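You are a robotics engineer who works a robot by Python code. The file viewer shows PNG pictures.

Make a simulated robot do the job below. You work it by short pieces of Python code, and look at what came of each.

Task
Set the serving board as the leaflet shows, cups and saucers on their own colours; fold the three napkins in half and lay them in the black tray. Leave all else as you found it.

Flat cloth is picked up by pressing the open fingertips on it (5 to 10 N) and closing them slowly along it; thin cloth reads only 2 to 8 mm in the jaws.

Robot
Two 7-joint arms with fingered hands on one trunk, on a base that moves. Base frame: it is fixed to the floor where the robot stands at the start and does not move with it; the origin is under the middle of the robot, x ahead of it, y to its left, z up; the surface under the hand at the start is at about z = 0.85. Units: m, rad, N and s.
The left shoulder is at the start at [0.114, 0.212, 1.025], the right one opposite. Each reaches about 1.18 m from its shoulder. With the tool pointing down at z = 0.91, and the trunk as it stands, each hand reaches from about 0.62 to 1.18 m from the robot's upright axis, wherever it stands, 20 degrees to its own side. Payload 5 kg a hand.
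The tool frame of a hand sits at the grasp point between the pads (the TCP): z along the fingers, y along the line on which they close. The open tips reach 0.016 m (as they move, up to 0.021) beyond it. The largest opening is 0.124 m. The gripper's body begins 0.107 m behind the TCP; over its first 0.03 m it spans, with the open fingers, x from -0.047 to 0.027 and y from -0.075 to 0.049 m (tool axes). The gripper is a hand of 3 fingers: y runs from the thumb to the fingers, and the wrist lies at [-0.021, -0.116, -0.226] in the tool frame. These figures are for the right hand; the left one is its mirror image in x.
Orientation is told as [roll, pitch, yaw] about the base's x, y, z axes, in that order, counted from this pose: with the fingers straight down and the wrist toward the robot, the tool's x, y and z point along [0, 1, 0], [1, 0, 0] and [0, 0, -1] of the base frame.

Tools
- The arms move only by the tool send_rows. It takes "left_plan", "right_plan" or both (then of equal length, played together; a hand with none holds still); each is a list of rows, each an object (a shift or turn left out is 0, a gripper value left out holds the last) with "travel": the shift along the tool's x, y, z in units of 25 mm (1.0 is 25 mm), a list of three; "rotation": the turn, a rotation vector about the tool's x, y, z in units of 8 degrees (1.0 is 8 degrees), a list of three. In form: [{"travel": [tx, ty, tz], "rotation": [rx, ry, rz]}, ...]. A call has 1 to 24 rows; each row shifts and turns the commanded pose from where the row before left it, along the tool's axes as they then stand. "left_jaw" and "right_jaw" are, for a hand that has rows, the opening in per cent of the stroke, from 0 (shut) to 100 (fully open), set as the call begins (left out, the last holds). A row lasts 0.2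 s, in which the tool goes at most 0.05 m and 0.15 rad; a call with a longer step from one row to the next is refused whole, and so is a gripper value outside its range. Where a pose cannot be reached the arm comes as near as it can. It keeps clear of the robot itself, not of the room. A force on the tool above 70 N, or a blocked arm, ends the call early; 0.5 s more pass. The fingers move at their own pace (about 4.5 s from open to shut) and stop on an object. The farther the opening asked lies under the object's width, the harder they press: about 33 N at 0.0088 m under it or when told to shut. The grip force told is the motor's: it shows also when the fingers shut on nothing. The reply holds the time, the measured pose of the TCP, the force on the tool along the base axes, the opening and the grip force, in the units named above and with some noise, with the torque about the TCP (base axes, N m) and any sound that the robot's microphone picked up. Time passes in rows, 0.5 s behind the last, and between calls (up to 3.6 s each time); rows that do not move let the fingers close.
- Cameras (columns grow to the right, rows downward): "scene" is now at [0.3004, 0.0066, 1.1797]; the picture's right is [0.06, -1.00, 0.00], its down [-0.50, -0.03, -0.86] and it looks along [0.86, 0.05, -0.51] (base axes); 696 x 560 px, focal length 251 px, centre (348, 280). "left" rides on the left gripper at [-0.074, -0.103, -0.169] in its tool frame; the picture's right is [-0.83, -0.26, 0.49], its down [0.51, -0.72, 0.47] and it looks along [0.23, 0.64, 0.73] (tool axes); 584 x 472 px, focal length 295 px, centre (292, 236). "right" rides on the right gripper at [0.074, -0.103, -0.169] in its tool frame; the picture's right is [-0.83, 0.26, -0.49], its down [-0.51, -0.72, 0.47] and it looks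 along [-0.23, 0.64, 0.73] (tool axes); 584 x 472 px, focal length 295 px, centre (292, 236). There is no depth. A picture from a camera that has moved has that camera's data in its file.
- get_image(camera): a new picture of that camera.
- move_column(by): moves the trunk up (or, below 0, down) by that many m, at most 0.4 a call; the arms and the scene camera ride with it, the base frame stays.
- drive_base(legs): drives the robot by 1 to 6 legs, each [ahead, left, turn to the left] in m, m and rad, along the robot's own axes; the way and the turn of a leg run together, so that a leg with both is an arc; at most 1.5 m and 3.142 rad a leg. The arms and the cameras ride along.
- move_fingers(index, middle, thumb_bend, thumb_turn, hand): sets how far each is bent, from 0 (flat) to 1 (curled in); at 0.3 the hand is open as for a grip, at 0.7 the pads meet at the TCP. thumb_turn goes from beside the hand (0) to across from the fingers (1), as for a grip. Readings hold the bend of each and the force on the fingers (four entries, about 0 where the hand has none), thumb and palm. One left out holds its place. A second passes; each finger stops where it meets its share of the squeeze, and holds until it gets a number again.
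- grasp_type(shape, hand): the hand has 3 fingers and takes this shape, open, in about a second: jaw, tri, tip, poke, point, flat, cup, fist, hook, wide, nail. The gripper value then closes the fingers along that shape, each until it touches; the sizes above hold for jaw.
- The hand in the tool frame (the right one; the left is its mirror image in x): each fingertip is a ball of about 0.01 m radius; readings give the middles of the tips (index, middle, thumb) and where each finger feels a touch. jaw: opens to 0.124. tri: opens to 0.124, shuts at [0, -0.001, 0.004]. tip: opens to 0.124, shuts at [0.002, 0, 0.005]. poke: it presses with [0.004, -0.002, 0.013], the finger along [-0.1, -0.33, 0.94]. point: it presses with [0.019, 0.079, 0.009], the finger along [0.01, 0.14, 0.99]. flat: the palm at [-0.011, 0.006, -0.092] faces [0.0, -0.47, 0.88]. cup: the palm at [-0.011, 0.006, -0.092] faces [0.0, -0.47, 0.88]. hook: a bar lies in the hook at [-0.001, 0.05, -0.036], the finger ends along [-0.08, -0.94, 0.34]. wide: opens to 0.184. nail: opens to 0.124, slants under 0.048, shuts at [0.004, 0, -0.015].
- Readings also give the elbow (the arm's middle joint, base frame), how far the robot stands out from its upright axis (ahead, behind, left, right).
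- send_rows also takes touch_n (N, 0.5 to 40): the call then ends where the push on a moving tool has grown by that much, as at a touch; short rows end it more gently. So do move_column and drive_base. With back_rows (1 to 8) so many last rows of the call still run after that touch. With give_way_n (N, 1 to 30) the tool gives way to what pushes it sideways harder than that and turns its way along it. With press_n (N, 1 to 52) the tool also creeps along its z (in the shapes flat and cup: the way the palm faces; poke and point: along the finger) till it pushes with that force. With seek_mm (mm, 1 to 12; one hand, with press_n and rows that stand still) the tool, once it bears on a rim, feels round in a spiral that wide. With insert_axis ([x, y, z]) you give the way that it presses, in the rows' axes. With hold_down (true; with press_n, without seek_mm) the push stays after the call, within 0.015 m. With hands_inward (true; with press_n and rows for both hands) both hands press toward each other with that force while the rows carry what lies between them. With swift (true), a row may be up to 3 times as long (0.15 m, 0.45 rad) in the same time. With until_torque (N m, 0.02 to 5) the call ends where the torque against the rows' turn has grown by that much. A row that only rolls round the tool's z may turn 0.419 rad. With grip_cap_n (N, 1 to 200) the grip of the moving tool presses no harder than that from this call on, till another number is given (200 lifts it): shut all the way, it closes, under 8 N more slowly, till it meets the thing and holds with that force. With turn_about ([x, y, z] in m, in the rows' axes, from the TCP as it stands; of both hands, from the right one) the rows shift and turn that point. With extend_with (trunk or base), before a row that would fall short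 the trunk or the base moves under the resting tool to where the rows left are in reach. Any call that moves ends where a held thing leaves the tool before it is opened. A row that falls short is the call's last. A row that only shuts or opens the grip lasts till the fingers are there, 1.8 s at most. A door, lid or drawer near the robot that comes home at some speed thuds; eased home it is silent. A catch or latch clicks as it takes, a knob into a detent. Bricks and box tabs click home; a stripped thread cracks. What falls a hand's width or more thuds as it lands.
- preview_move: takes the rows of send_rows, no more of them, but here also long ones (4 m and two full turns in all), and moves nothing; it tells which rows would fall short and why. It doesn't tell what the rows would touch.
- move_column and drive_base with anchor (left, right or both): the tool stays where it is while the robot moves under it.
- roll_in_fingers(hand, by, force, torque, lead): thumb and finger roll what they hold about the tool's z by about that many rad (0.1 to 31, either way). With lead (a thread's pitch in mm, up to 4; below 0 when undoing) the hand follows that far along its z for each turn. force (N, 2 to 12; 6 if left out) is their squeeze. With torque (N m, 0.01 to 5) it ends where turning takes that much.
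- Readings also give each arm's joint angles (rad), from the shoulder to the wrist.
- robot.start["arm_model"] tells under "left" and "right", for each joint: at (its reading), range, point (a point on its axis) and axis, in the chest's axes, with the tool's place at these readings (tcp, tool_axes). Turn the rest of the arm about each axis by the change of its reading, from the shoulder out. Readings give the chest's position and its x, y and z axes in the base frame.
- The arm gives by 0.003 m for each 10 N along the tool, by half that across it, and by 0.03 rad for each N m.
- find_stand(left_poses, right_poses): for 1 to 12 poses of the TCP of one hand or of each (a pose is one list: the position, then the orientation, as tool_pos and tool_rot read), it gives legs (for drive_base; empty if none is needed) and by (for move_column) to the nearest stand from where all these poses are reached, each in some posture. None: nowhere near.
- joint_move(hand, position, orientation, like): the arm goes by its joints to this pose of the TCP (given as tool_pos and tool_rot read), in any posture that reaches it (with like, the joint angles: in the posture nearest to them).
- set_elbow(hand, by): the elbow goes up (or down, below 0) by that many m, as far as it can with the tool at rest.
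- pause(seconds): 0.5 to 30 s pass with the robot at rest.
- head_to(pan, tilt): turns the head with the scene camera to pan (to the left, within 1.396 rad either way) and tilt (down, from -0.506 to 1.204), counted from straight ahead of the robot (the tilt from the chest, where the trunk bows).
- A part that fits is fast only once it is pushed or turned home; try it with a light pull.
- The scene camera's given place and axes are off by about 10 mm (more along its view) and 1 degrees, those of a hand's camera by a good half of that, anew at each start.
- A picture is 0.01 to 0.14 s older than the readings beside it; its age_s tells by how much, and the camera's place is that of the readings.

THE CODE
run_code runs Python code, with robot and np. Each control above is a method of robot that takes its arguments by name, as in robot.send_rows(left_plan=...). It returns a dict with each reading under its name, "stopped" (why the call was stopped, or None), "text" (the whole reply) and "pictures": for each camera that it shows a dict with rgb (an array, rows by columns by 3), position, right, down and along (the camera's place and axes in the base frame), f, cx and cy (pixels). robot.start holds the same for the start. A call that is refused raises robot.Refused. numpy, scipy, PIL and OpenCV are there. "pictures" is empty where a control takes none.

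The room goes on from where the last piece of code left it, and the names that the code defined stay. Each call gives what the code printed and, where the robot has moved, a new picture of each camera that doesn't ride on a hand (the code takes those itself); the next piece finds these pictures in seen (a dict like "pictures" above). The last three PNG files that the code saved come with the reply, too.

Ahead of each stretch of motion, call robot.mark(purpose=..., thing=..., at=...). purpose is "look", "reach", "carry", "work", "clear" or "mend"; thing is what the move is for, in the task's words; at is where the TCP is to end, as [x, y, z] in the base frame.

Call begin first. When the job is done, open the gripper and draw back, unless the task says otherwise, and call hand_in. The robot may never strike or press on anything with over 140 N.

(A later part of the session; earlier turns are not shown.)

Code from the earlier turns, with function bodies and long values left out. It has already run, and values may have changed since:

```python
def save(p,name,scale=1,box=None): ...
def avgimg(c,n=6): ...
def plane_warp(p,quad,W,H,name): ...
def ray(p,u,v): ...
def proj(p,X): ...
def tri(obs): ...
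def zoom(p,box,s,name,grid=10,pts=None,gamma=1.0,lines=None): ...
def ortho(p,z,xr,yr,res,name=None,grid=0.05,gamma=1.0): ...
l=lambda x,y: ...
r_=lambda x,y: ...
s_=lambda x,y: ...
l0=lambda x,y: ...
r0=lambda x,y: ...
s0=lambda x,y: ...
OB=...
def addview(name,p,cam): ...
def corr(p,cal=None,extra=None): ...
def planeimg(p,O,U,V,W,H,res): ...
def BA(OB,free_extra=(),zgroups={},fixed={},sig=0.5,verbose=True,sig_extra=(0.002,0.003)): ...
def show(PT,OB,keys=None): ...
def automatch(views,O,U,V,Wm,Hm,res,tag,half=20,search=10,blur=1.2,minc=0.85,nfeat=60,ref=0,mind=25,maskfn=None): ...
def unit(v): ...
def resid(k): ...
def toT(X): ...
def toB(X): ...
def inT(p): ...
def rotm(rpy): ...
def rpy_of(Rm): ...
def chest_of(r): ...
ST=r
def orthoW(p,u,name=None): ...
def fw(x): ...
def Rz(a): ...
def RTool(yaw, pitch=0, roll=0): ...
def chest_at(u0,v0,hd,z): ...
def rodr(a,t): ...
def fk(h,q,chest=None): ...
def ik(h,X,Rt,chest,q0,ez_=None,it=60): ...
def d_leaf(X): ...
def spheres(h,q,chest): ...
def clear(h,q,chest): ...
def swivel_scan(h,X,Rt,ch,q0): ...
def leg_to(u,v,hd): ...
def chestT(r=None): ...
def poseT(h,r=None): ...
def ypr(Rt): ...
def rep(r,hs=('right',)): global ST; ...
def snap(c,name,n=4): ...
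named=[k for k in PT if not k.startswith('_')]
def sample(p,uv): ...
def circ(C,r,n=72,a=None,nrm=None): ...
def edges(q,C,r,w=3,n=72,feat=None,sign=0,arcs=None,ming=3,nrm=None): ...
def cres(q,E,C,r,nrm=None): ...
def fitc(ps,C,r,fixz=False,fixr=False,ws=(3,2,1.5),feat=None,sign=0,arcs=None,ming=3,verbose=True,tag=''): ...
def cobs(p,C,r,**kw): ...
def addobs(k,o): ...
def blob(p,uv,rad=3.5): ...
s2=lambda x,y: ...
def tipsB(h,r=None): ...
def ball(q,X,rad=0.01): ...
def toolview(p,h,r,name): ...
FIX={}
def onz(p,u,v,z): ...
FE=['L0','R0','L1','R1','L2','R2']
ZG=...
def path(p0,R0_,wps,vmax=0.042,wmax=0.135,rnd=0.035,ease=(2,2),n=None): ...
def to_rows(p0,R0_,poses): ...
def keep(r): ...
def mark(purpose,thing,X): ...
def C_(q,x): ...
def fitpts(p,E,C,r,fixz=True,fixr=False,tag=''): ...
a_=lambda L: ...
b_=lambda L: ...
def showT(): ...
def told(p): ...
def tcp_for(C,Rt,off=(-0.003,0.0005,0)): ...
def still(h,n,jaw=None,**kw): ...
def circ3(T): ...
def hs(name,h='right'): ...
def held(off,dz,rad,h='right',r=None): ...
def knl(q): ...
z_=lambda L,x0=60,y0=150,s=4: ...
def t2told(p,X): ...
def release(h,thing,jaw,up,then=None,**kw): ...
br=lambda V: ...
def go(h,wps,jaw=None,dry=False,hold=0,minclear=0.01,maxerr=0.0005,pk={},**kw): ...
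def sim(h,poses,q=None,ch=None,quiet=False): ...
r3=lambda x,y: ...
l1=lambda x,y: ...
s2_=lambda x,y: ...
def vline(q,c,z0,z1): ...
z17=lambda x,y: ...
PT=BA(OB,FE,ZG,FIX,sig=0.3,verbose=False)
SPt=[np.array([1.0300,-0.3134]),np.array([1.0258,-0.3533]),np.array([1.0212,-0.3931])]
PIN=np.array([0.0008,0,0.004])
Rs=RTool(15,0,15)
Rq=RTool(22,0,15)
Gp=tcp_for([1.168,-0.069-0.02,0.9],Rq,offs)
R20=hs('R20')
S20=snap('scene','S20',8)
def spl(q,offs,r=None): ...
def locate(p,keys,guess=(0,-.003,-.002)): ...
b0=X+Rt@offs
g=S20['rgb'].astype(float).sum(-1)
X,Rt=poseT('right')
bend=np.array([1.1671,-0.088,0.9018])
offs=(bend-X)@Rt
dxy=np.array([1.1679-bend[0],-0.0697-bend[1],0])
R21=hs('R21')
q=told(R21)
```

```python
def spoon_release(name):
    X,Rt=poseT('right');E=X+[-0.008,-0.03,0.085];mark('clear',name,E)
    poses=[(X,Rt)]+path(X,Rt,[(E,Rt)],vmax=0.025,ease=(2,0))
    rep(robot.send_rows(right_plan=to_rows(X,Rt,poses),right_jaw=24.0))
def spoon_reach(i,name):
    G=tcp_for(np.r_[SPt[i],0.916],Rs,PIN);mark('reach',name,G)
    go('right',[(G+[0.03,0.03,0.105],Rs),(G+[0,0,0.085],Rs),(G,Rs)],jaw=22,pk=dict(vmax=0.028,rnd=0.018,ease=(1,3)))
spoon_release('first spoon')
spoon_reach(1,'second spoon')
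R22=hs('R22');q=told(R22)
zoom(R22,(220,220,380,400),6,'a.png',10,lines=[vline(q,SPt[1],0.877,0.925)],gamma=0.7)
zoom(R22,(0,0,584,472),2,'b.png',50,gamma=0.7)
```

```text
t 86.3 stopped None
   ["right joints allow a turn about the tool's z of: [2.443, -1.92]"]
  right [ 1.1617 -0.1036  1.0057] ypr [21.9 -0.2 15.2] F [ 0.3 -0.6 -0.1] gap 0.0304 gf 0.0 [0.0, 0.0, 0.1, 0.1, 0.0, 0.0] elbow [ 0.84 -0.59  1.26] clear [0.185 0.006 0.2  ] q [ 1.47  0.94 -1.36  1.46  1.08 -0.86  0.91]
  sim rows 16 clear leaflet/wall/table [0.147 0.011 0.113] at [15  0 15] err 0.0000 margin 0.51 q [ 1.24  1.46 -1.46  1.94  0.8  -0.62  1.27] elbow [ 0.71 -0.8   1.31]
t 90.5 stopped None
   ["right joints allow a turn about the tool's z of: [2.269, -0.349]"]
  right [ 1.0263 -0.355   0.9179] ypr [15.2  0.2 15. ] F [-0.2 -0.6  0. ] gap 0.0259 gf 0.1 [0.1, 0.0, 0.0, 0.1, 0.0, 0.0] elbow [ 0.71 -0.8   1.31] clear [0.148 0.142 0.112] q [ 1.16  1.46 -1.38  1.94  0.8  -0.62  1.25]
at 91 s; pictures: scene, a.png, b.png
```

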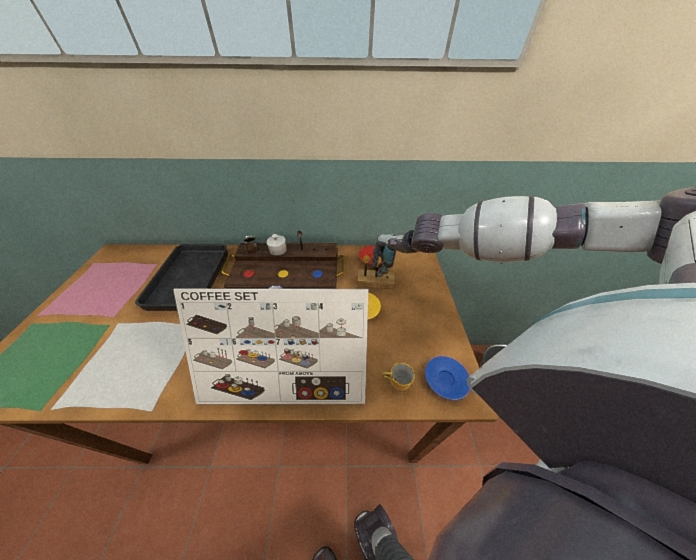

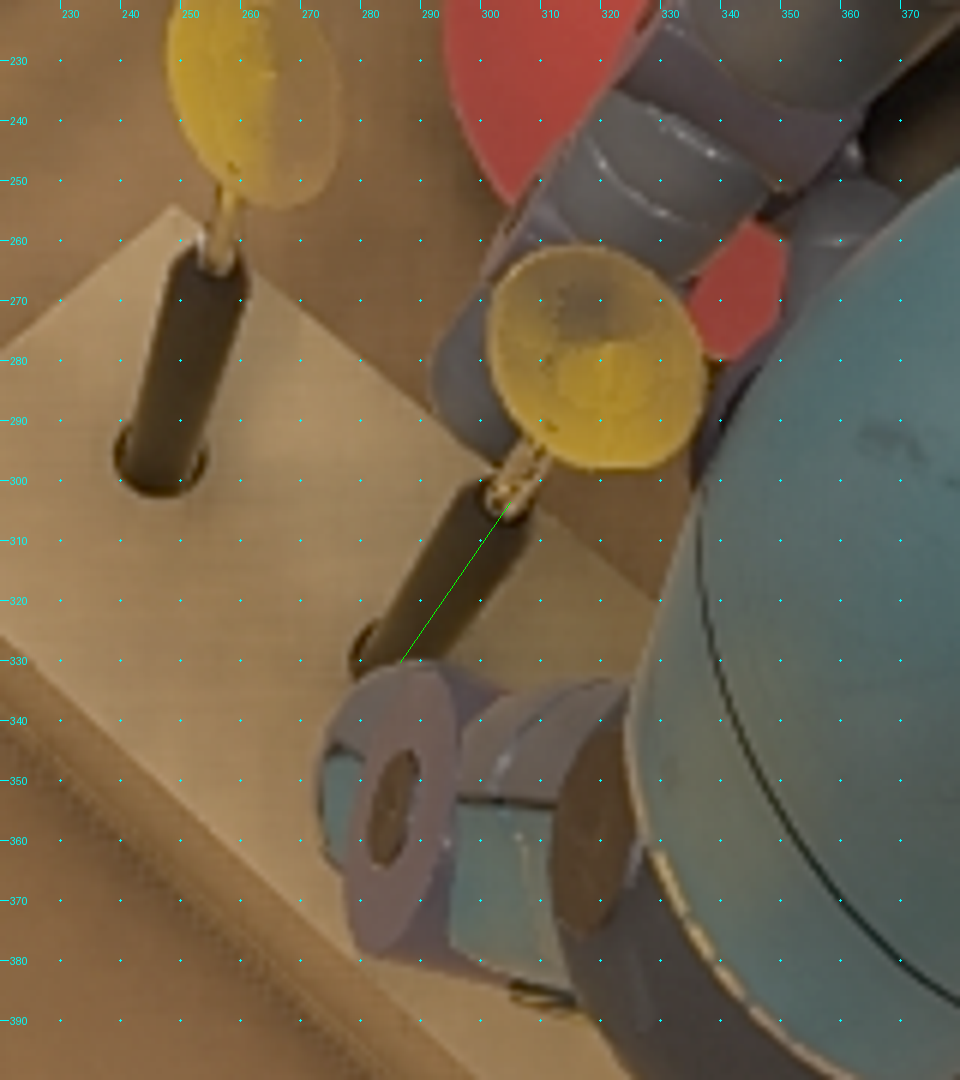

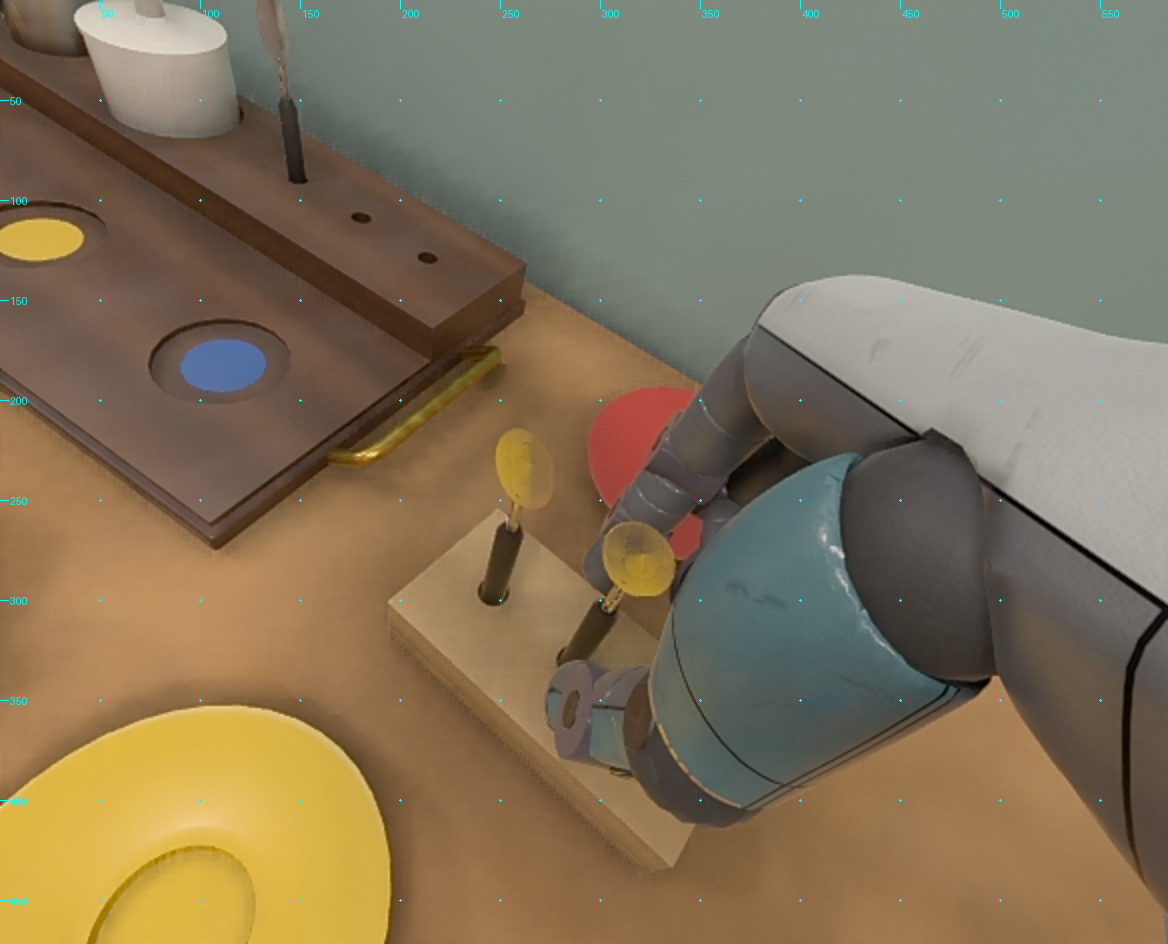

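```python
def spoon_carry(i,hole,name):
    global offs
    still('right',4,jaw=0,grip_cap_n=9);print(ST.get('right_touch'))
    assert 0.004<ST['right_finger_gap']<0.009 and ST['right_finger forces'][0]>4
    X,Rt=poseT('right');offs=(np.r_[SPt[i],0.8565]-X)@Rt;print(offs)
    Gp=tcp_for([hole[0],hole[1]-0.015,0.899],Rq,offs)
    mark('carry',name,Gp)
    go('right',[(X+[0,0,0.062],Rt),(X+[0.065,0.015,0.078],RTool(18,0,15)),(Gp+[-0.01,-0.045,0.025],Rq),(Gp,Rq)],pk=dict(vmax=0.03,rnd=0.025,ease=(3,2)))
    print(ST.get('right_touch'))
spoon_carry(1,[1.1681,-0.1177],'second spoon')
R23=hs('R23');q=told(R23)
zoom(R23,(220,220,380,400),6,'a.png',10,lines=[spl(q,offs),C_(q,[1.1681,-0.1177,.883,.0055])],gamma=0.7)
zoom(R23,(262,325,292,355),24,'b.png',5,gamma=0.6)
```

```text
t 92.6 stopped None
   ["right joints allow a turn about the tool's z of: [2.269, -0.349]"]
  right [ 1.0262 -0.3551  0.918 ] ypr [15.2  0.1 15. ] F [-0.1 -0.7  0. ] gap 0.0032 gf 9.3 [8.8, 0.1, 0.0, 0.1, 8.7, 0.0] elbow [ 0.71 -0.8   1.31] clear [0.148 0.142 0.112] q [ 1.16  1.46 -1.38  1.94  0.8  -0.62  1.25]
  tips [[0.0042, 0.0103, 0.0065], [-0.0122, -0.0034, -0.0694], [-0.0003, -0.0136, 0.0033]]
[[0.0021, 0.0037, 0.005], None, [0.0, -0.0066, 0.0035]]
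Traceback (most recent call last):
  File "code51", line 11, in <module>
    spoon_carry(1,[1.1681,-0.1177],'second spoon')
    ~~~~~~~~~~~^^^^^^^^^^^^^^^^^^^^^^^^^^^^^^^^^^^
  File "code51", line 5, in spoon_carry
    assert 0.004<ST['right_finger_gap']<0.009 and ST['right_finger forces'][0]>4
           ^^^^^^^^^^^^^^^^^^^^^^^^^^^^^^^^^^^^^^^^^^^^^^^^^^^^^^^^^^^^^^^^^^^^^
AssertionError
at 93 s; pictures: scene
```

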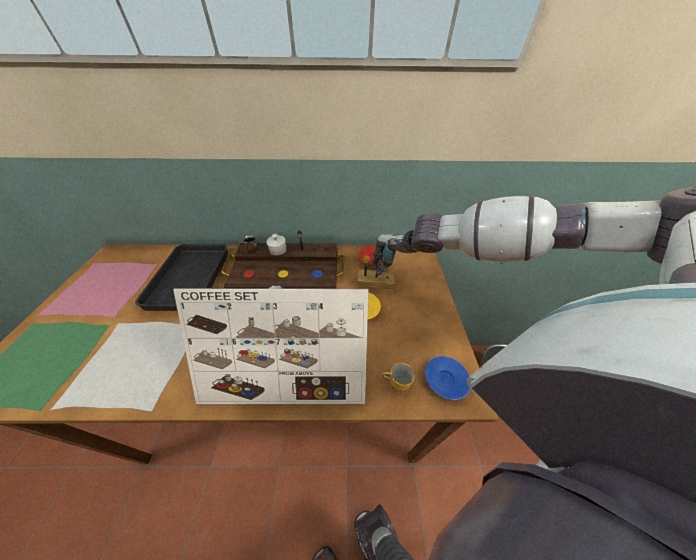

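```python
R23=hs('R23');q=told(R23)
zoom(R23,(220,220,380,400),6,'a.png',10,lines=[vline(q,SPt[1],0.877,0.925)],gamma=0.7)
```

```text
at 93 s; pictures: a.png
```

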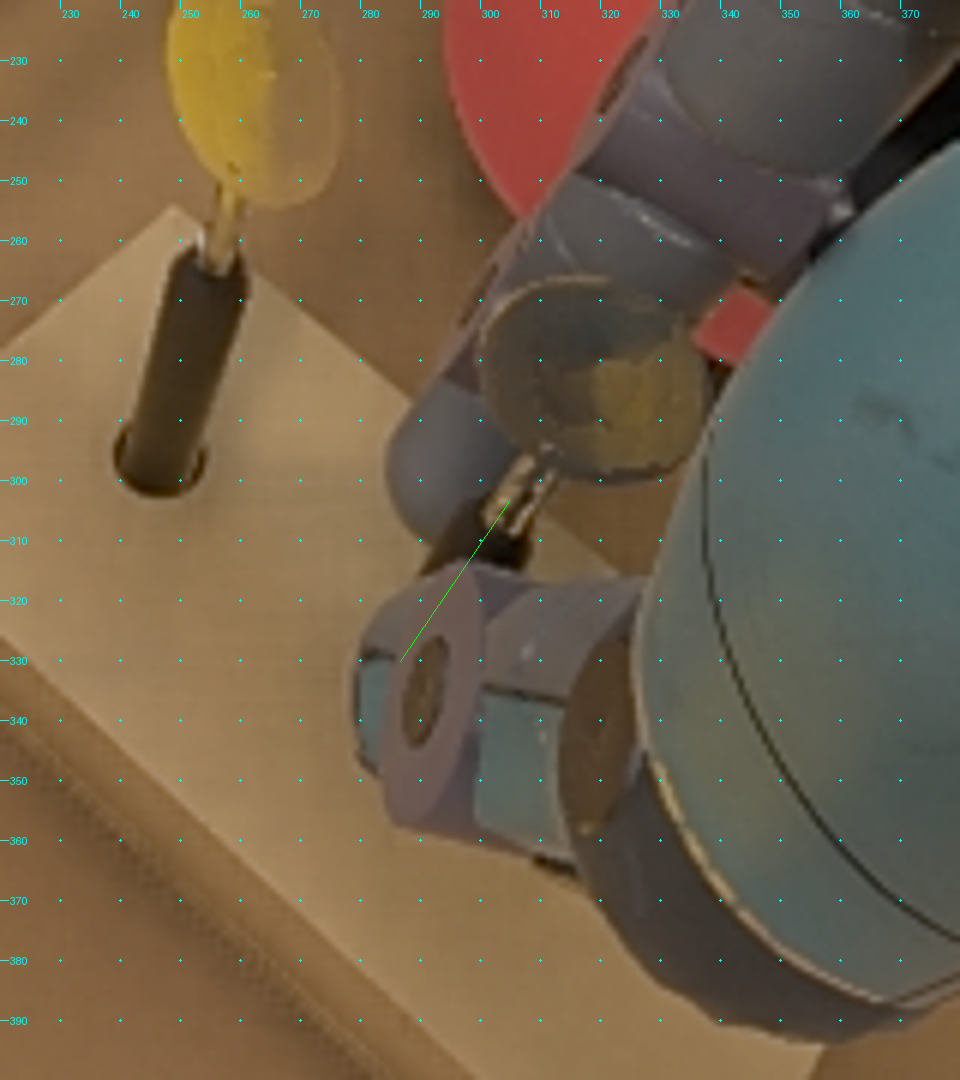

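```python
def spoon_carry(i,hole,name):
    global offs
    X,Rt=poseT('right');offs=(np.r_[SPt[i],0.8565]-X)@Rt;print(offs)
    Gp=tcp_for([hole[0],hole[1]-0.015,0.899],Rq,offs)
    mark('carry',name,Gp)
    go('right',[(X+[0,0,0.062],Rt),(X+[0.065,0.015,0.078],RTool(18,0,15)),(Gp+[-0.01,-0.045,0.025],Rq),(Gp,Rq)],pk=dict(vmax=0.03,rnd=0.025,ease=(3,2)))
    print(ST.get('right_touch'),ST['right_fingertips'])
spoon_carry(1,[1.1681,-0.1177],'second spoon')
R24=hs('R24');q=told(R24);S24=snap('scene','S24',8)
zoom(R24,(220,220,380,400),6,'a.png',10,lines=[spl(q,offs),C_(q,[1.1681,-0.1177,.883,.0055])],gamma=0.7)
zoom(R24,(262,325,292,355),24,'b.png',5,gamma=0.6)
zoom(S24,(280,205,345,260),16,'c.png',10,gamma=0.7)
```

```text
[-0.0142  0.0002  0.0599]
  sim rows 15 clear leaflet/wall/table [ 0.148 -0.002  0.119] at [ 0 14  0] err 0.0000 margin 0.54 q [ 1.37  0.96 -1.31  1.43  1.07 -0.8   0.85] elbow [ 0.83 -0.61  1.23]
t 96.1 stopped None
   ["right joints allow a turn about the tool's z of: [2.443, -1.745]"]
  right [ 1.1698 -0.1349  0.9612] ypr [21.5 -0.2 14.9] F [ 0.4 -0.7  0. ] gap 0.0034 gf 9.2 [9.0, 0.0, 0.0, 0.0, 8.9, 0.1] elbow [ 0.84 -0.61  1.24] clear [ 0.186 -0.003  0.155] q [ 1.42  0.96 -1.37  1.44  1.07 -0.78  0.89]
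[[0.0018, 0.0034, 0.0048], None, [0.0012, -0.006, 0.002]] [[0.0042, 0.0103, 0.0065], [-0.0121, -0.0031, -0.0704], [-0.0003, -0.0136, 0.0033]]
at 96 s; pictures: scene, a.png, b.png, c.png
```

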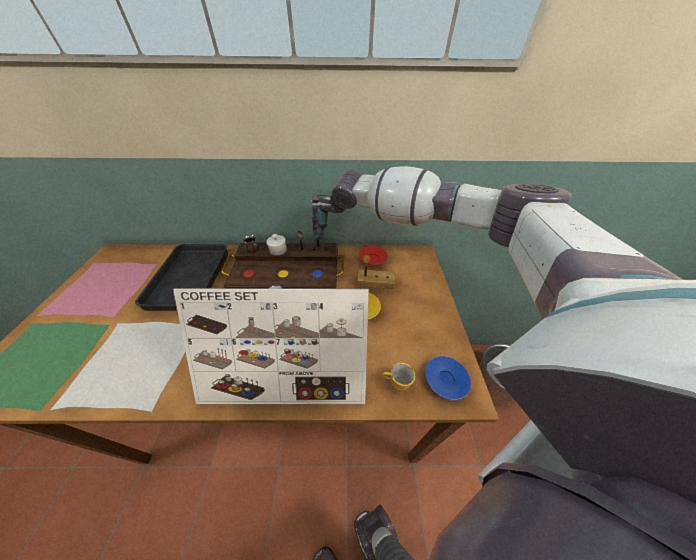

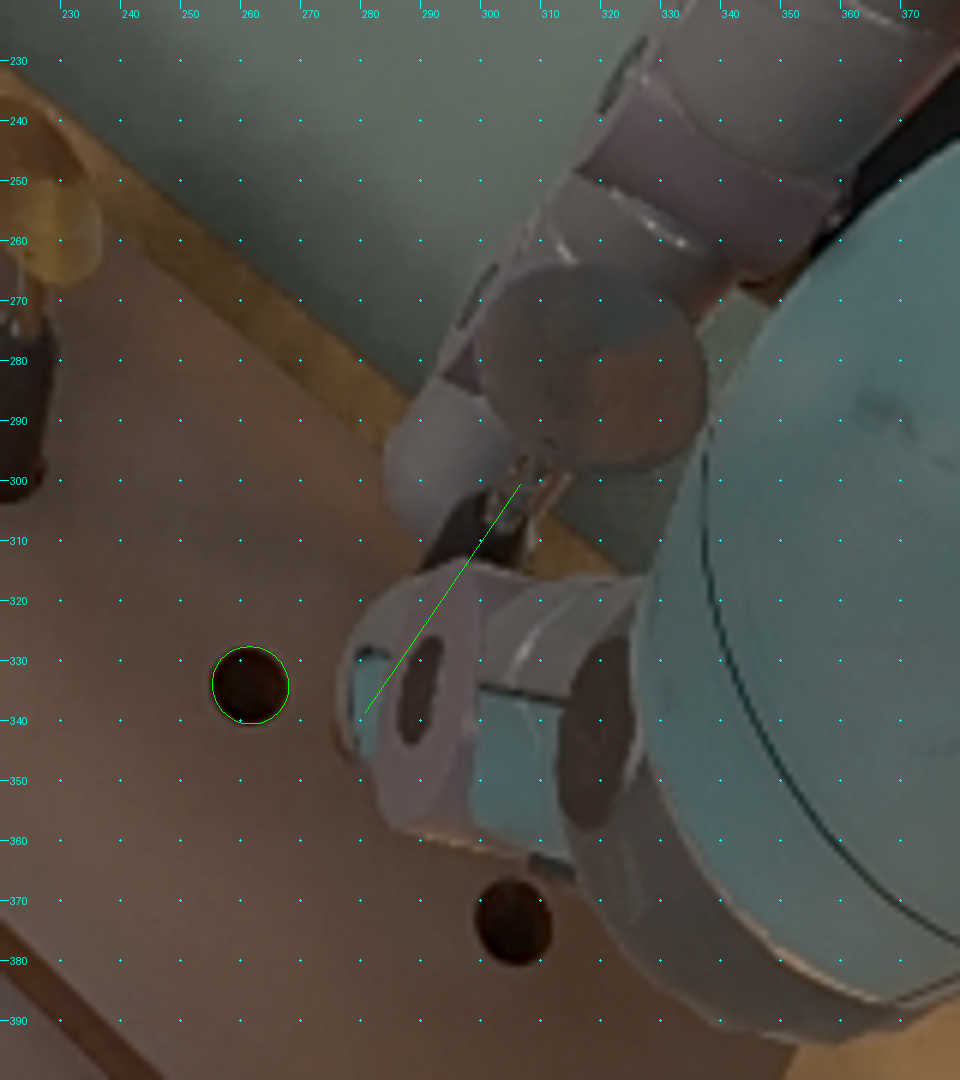

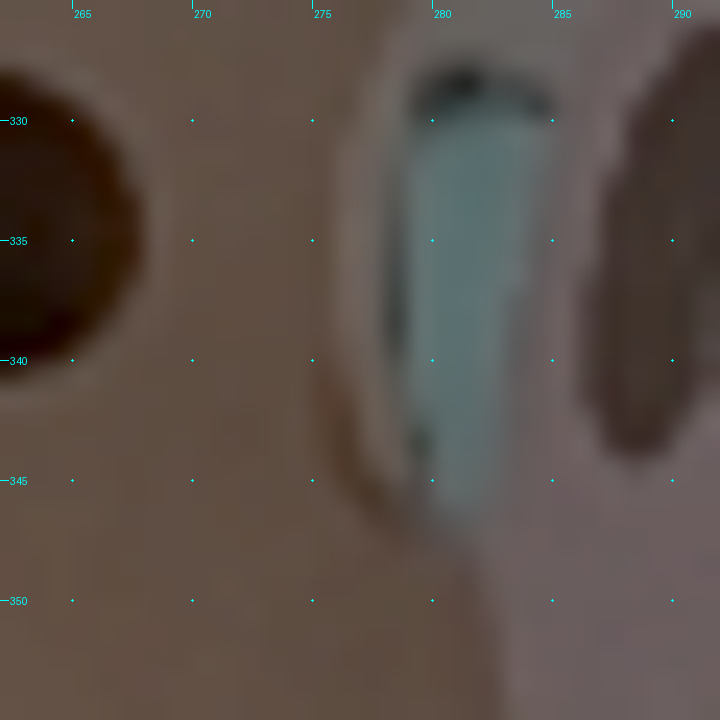

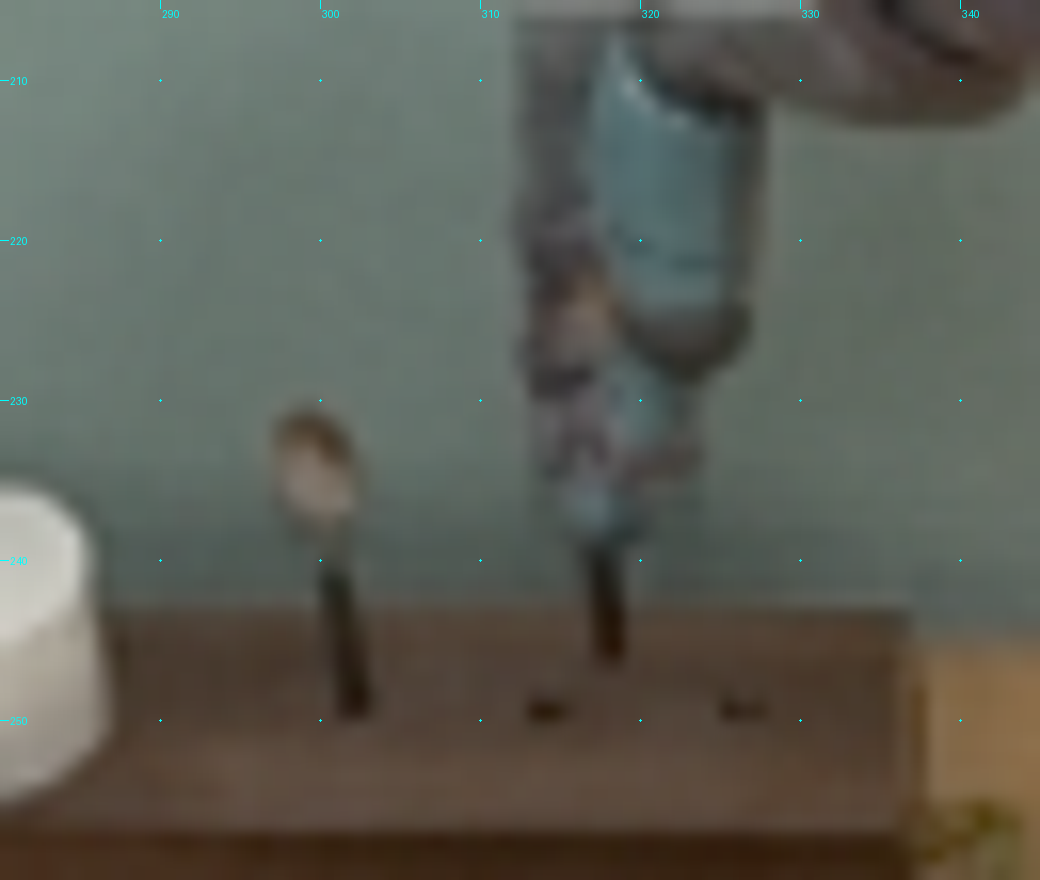

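```python
def spoon_insert(p,uv,hk,name):
    global offs
    q=told(p);X,Rt=poseT('right');b0=X+Rt@offs;bend=onz(q,*uv,b0[2]-0.001);print('pred',b0,'seen',bend)
    h=fitc([q],toT(PT[hk])+[0,-.0027,-.0015],.0055,fixz=True,feat=br,sign=1,ws=(3,2,1.5),tag=hk)
    offs=(bend-X)@Rt;dxy=np.r_[h[:2]-bend[:2],0];print(dxy);assert np.linalg.norm(dxy)<0.025
    dz=bend[2]-0.849
    mark('carry',name,X+dxy+[0,0,-dz+0.006])
    go('right',[(X+dxy+[0,0,-0.005],Rt),(X+dxy+[0,0,-dz],Rt)],pk=dict(vmax=0.0045,rnd=0.004,ease=(0,0)),touch_n=2.5)
    print(held(offs,0,0),ST.get('right_touch'))
spoon_insert(R24,(281.0,341.6),'h2','second spoon')
```

```text
pred [ 1.1695 -0.1332  0.8997] seen [ 1.1682 -0.1346  0.8987]
h2 circle [ 1.1678 -0.1176  0.883   0.0055] n [72] med res [0.07]
[-0.0004  0.0169  0.    ]
  sim rows 14 clear leaflet/wall/table [ 0.166 -0.002  0.105] at [13  0 13] err 0.0000 margin 1.08 q [ 1.37  0.91 -1.38  1.37  1.03 -0.72  0.91] elbow [ 0.84 -0.59  1.22]
t 98.3 stopped stopped in row 9 (right hand): the force on the tool changed by as much as was asked; the commanded pose now lies on the row's line, as far along as the tool got
   ["right joints allow a turn about the tool's z of: [2.269, -1.745]", "stopped in row 9 (right hand): the force on the tool changed by as much as was asked; the commanded pose now lies on the row's line, as far along as the tool got"]
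  right [ 1.169  -0.1178  0.9433] ypr [22.  -0.2 14.9] F [-0.2 -0.5  0.5] gap 0.0036 gf 9.1 [9.2, 0.1, 0.0, 0.0, 9.1, 0.1] elbow [ 0.84 -0.59  1.24] clear [ 0.175 -0.002  0.136] q [ 1.41  0.93 -1.39  1.4   1.06 -0.76  0.9 ]
[ 1.1673 -0.1175  0.8808  0.    ] [[0.0022, 0.0033, 0.0042], None, [0.0014, -0.0061, 0.0035]]
at 98 s; pictures: scene
```

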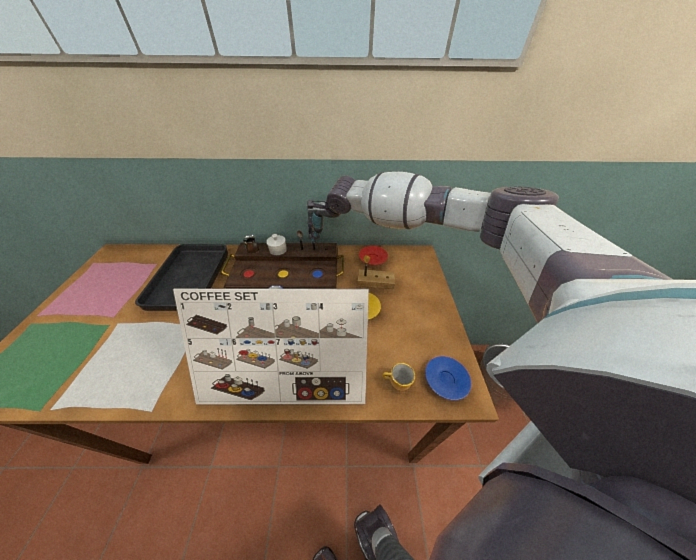

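```python
R25=hs('R25',);q=told(R25);S25=snap('scene','S25',8)
zoom(R25,(220,220,380,400),6,'a.png',10,lines=[spl(q,offs),C_(q,[1.1678,-0.1176,.883,.0055])],gamma=0.7)
zoom(R25,(262,325,292,355),24,'b.png',5,gamma=0.6,lines=[C_(q,[1.1678,-0.1176,.883,.0055])])
zoom(S25,(295,225,335,260),26,'c.png',5,gamma=0.7,pts=[proj(corr(S25),PT['h2'])])
g=S25['rgb'].astype(float).sum(-1)
for row in range(241,253):
    seg=g[row,309:320];bg=np.median(np.r_[seg[:2],seg[-2:]]);w_=np.clip(bg-seg,0,None);print(row,round(w_.sum()),round((w_@(np.arange(309,320)+.5))/w_.sum(),2))
```

```text
241 86 315.9
242 56 314.9
243 109 314.23
244 154 314.04
245 154 314.38
246 170 314.92
247 184 315.12
248 160 314.78
249 162 314.85
250 75 315.83
251 38 315.92
252 30 316.09
at 98 s; pictures: a.png, b.png, c.png
```

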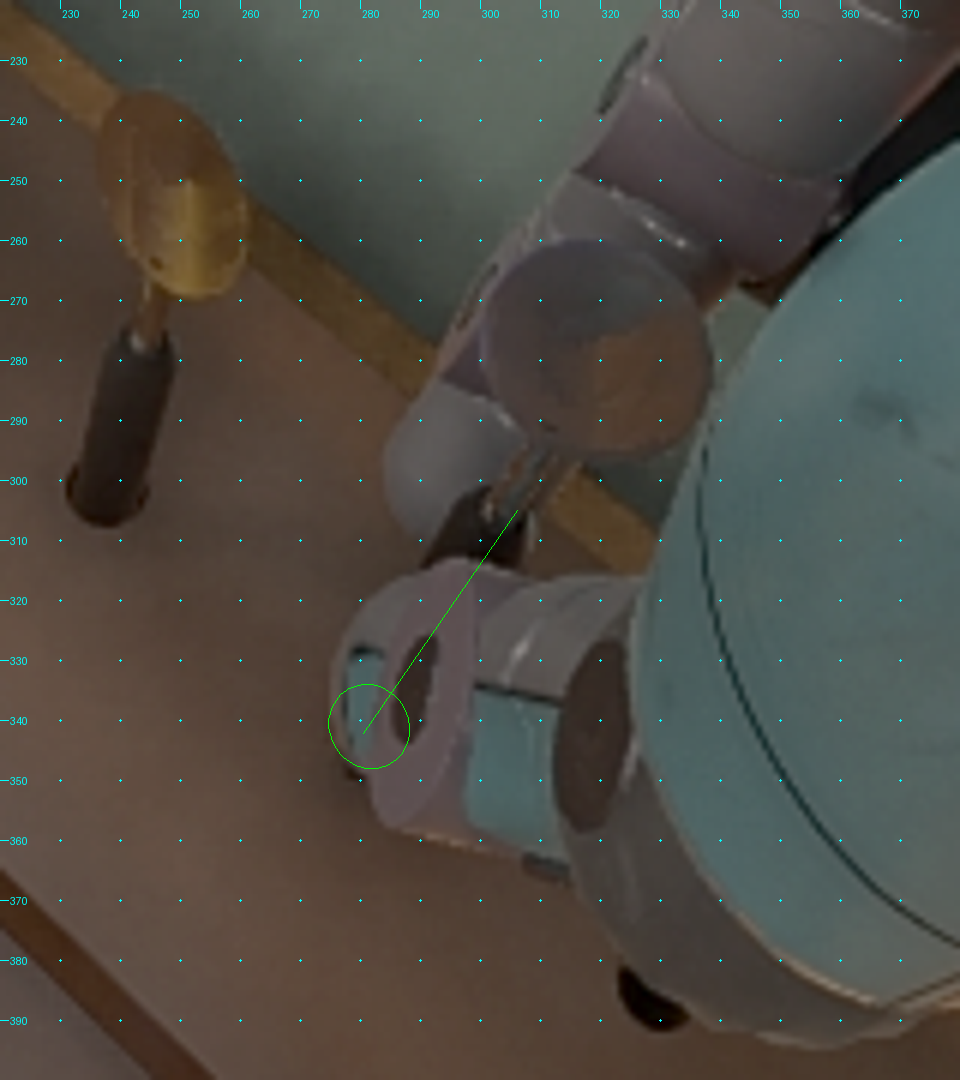

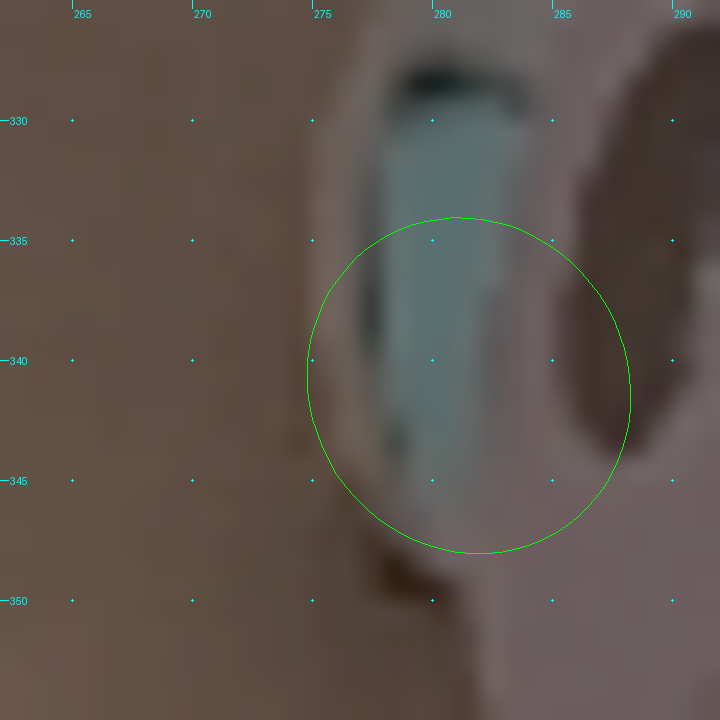

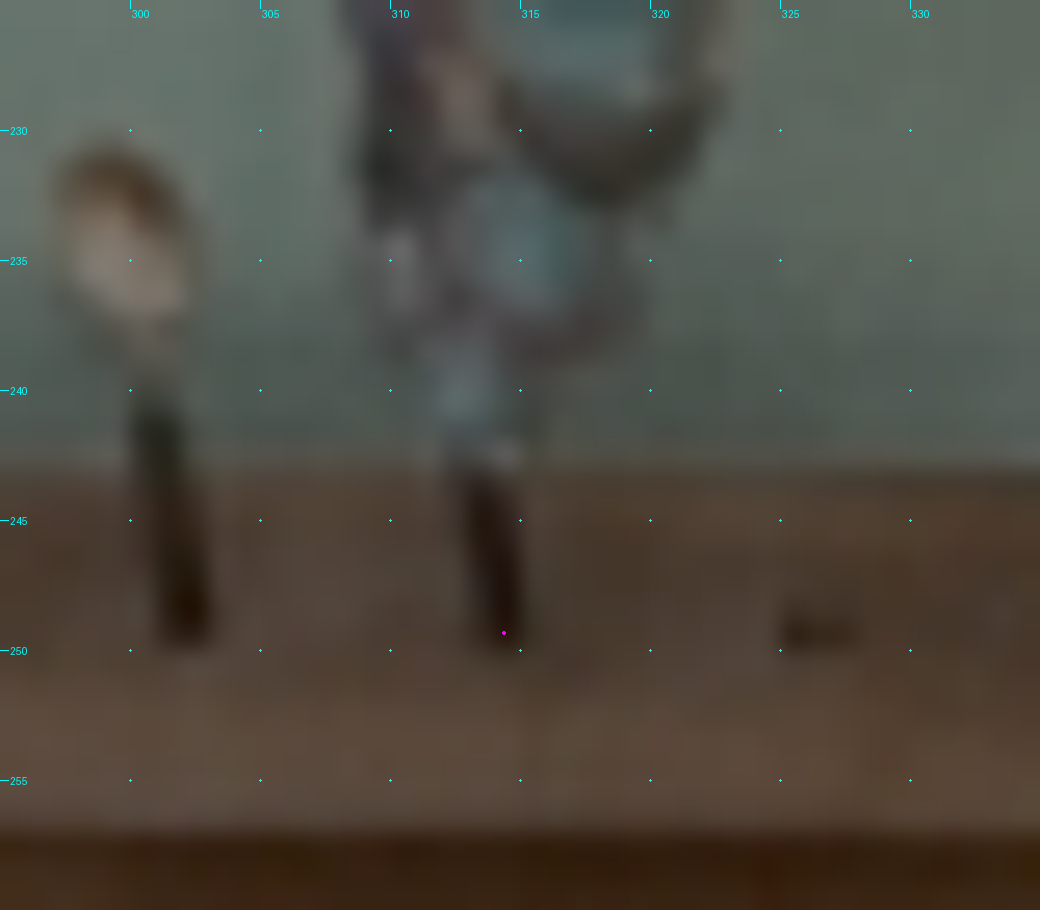

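```python
y1=fitc([q],toT(PT['yel'])+[0,-.003,-.002],.018,fixz=True,ws=(3,2,1.5),tag='yel now');y0=fitc([told(R24)],toT(PT['yel'])+[0,-.003,-.002],.018,fixz=True,ws=(3,2,1.5),tag='yel before')
h3a=fitc([q],toT(PT['h3'])+[0,-.0027,-.0015],.0055,fixz=True,fixr=True,feat=br,sign=1,ws=(3,2,1.5),arcs=[(140,290)],tag='h3 now');h3b=fitc([told(R24)],toT(PT['h3'])+[0,-.0027,-.0015],.0055,fixz=True,feat=br,sign=1,ws=(3,2,1.5),tag='h3 before')
hole=np.array([1.1678,-0.1176])+(h3a[:2]-h3b[:2]+y1[:2]-y0[:2])/2
e=fitpts(q,[(274.7,343.3),(276.3,347.0),(278,349.6),(280.5,350.2)],[1.166,-.1176,.883],.0047,fixr=True,tag='end')
print(hole,hole-e[:2])
```

```text
yel now circle [ 1.0545 -0.0102  0.8565  0.0179] n [72] med res [0.11]
yel before circle [ 1.0544 -0.0103  0.8565  0.0179] n [72] med res [0.1]
h3 now circle [ 1.1681 -0.1656  0.8831  0.0055] n [27] med res [0.06]
h3 before circle [ 1.1681 -0.1657  0.8831  0.0056] n [72] med res [0.08]
end [ 1.1655 -0.1186  0.883   0.0047] [-0.2  0.4 -0.3 -0. ]
[ 1.1678 -0.1175] [0.0024 0.0012]
at 98 s; pictures: none, as the robot has not moved
```

```python
X,Rt=poseT('right');dxy=np.array([0.0021,0.0009,0])
mark('mend','second spoon',X+dxy+[0,0,-0.027])
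poses=[(X+[0,0,0.0025],Rt),(X+dxy+[0,0,0.0025],Rt),(X+dxy+[0,0,0.001],Rt)]+[(X+dxy+[0,0,-z],Rt) for z in np.arange(0.002,0.0345,0.004)]
rep(robot.send_rows(right_plan=to_rows(X,Rt,poses),touch_n=2.5));print(held(offs,0,0),ST.get('right_touch'))
```

```text
t 101.2 stopped stopped in row 12 (right hand): the force on the tool changed by as much as was asked; the commanded pose now lies on the row's line, as far along as the tool got
   ["right joints allow a turn about the tool's z of: [2.269, -1.571]", "stopped in row 12 (right hand): the force on the tool changed by as much as was asked; the commanded pose now lies on the row's line, as far along as the tool got"]
  right [ 1.1705 -0.1161  0.9166] ypr [22.  -0.2 15. ] F [-0.6  0.9  0.1] gap 0.0046 gf 5.4 [3.3, 0.9, 0.1, 0.0, 3.7, 0.0] elbow [ 0.84 -0.58  1.22] clear [ 0.167 -0.003  0.109] q [ 1.38  0.91 -1.38  1.37  1.04 -0.73  0.89]
[ 1.1688 -0.1157  0.8541  0.    ] [[-0.0005, 0.0019, 0.0045], [-0.0021, -0.0039, -0.0456], [-0.0024, -0.0049, 0.0022]]
at 101 s; pictures: scene
```

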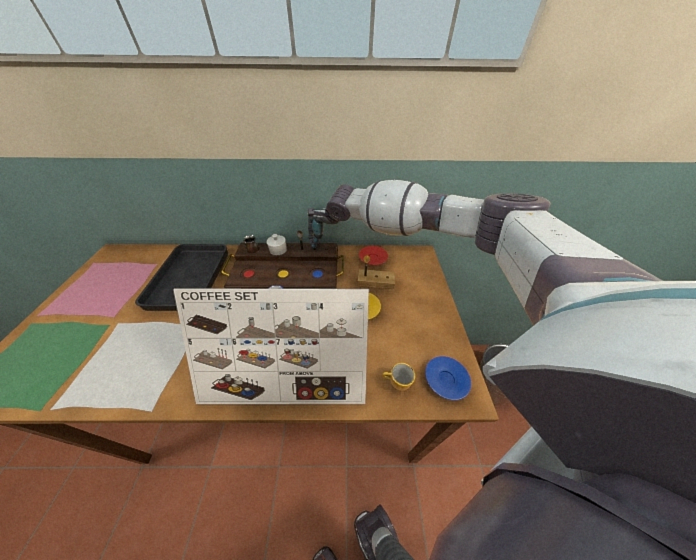

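```python
print(ST['right_fingertips'])
R26=hs('R26',);q=told(R26);S26=snap('scene','S26',8)
zoom(R26,(220,220,380,400),6,'a.png',10,lines=[vline(q,[1.1678,-.1176],.883,.925),C_(q,[1.1678,-0.1176,.883,.0055])],gamma=0.6)
zoom(S26,(295,225,335,260),26,'c.png',5,gamma=0.7,pts=[proj(corr(S25),PT['h2'])])
```

```text
[[0.0027, 0.0086, 0.0043], [-0.0118, -0.0039, -0.0688], [0.0005, -0.0128, 0.0032]]
at 101 s; pictures: a.png, c.png
```

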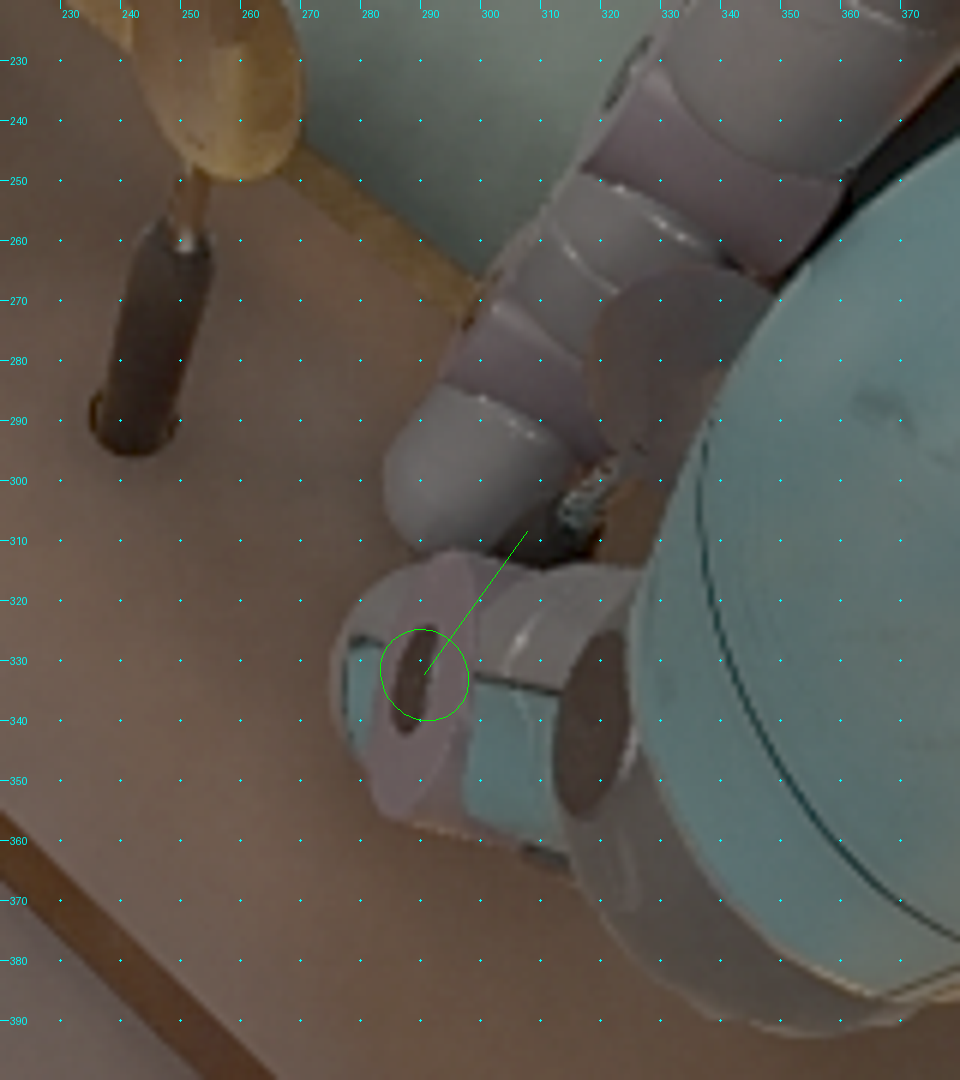

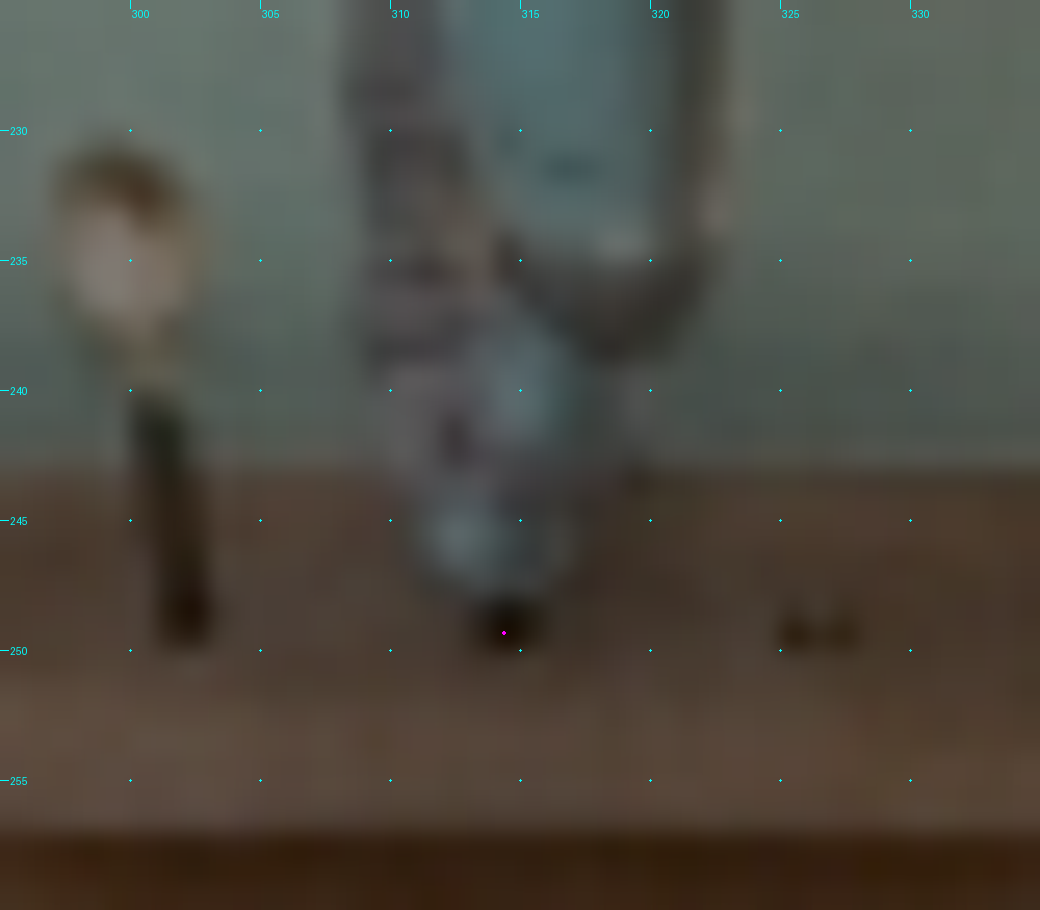

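```python
X,Rt=poseT('right');E=X+[-0.008,-0.036,0.088];mark('clear','second spoon',E)
X1=X+[0,-0.004,0.001]
poses=[(X+[0,-0.002,0],Rt),(X1,Rt),(X1,Rt),(X1,Rt)]+path(X1,Rt,[(X1+[-0.002,-0.016,0.025],Rt),(E,Rt)],vmax=0.02,rnd=0.01,ease=(3,0))
rep(robot.send_rows(right_plan=to_rows(X,Rt,poses),right_jaw=24.0))
R27=hs('R27',);q=told(R27)
zoom(R27,(160,200,380,400),5,'a.png',10,lines=[vline(q,[1.1678,-.1176],.883,.927),vline(q,[1.1679,-.0697],.883,.927)],gamma=0.6)
```

```text
t 104.0 stopped None
   ["right joints allow a turn about the tool's z of: [2.618, -2.094]"]
  right [ 1.163  -0.1532  1.0046] ypr [21.9 -0.2 14.9] F [ 0.2 -0.9  0.5] gap 0.0309 gf 0.1 [0.0, 0.0, 0.0, 0.1, 0.1, 0.0] elbow [ 0.83 -0.63  1.26] clear [0.205 0.005 0.198] q [ 1.45  1.02 -1.35  1.51  1.11 -0.83  0.87]
at 104 s; pictures: scene, a.png
```

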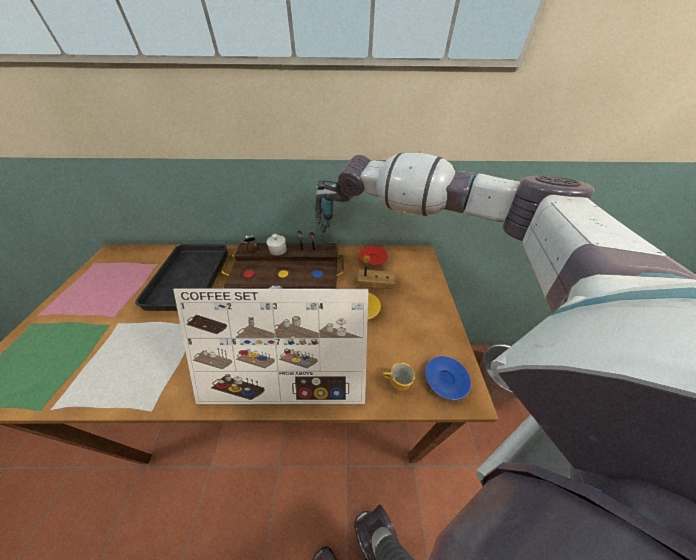

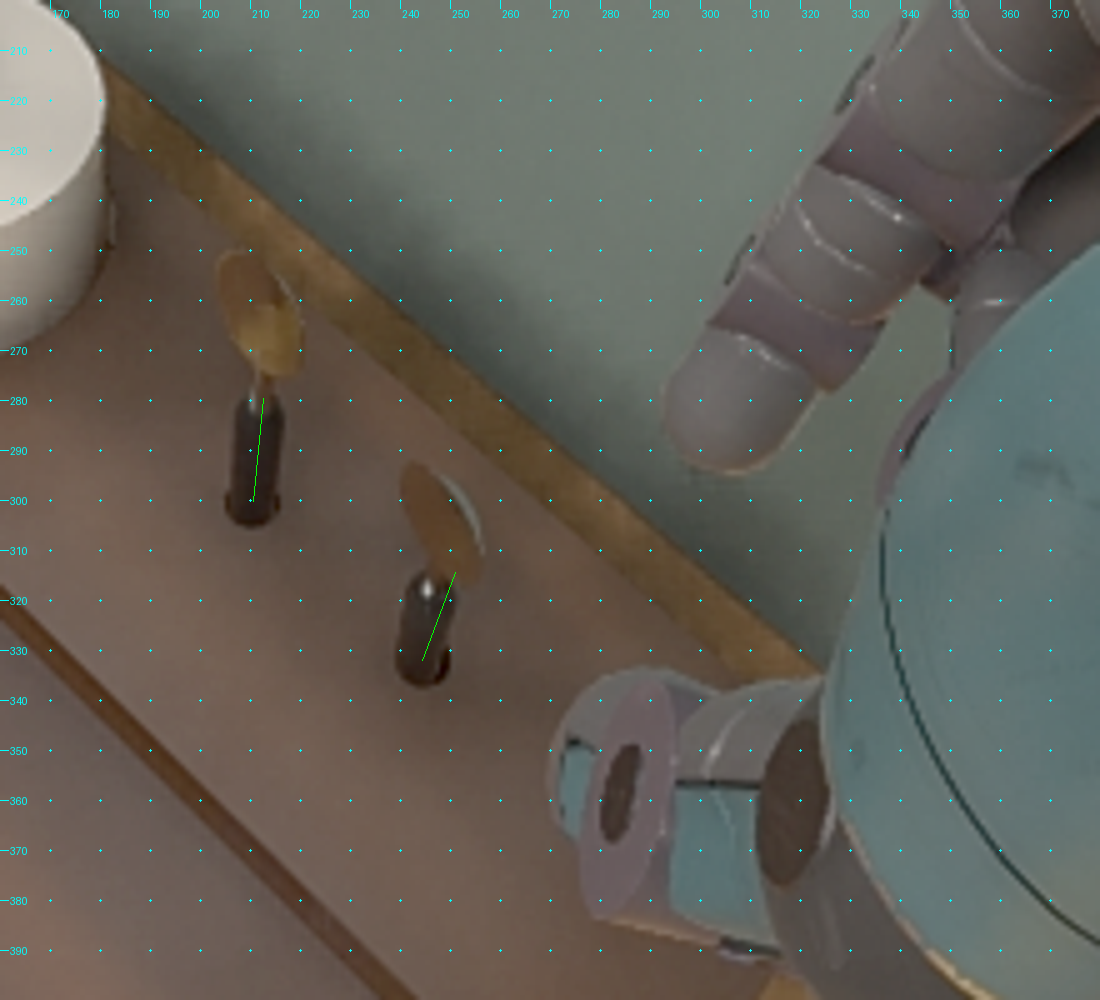

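```python
PIN=np.array([0.0018,0,0.004])
spoon_reach(0,'third spoon')
R28=hs('R28');q=told(R28)
zoom(R28,(220,220,380,400),5,'a.png',10,lines=[vline(q,SPt[0],0.877,0.925)],gamma=0.7)
X,Rt=poseT('right');print((np.r_[SPt[0],0.916]-X)@Rt)
```

```text
sim rows 13 clear leaflet/wall/table [0.14  0.013 0.113] at [12  0 12] err 0.0000 margin 0.52 q [ 1.24  1.39 -1.43  1.93  0.77 -0.68  1.3 ] elbow [ 0.74 -0.78  1.29]
t 107.0 stopped None
   ["right joints allow a turn about the tool's z of: [2.269, -0.349]"]
  right [ 1.0305 -0.3157  0.92  ] ypr [15.1  0.1 15.2] F [-0.1 -0.7  0.2] gap 0.0246 gf 0.0 [0.1, 0.0, 0.0, 0.0, 0.0, 0.1] elbow [ 0.73 -0.78  1.29] clear [0.14  0.138 0.115] q [ 1.2   1.4  -1.38  1.93  0.78 -0.68  1.29]
[0.0012 0.0001 0.0045]
at 107 s; pictures: scene, a.png
```

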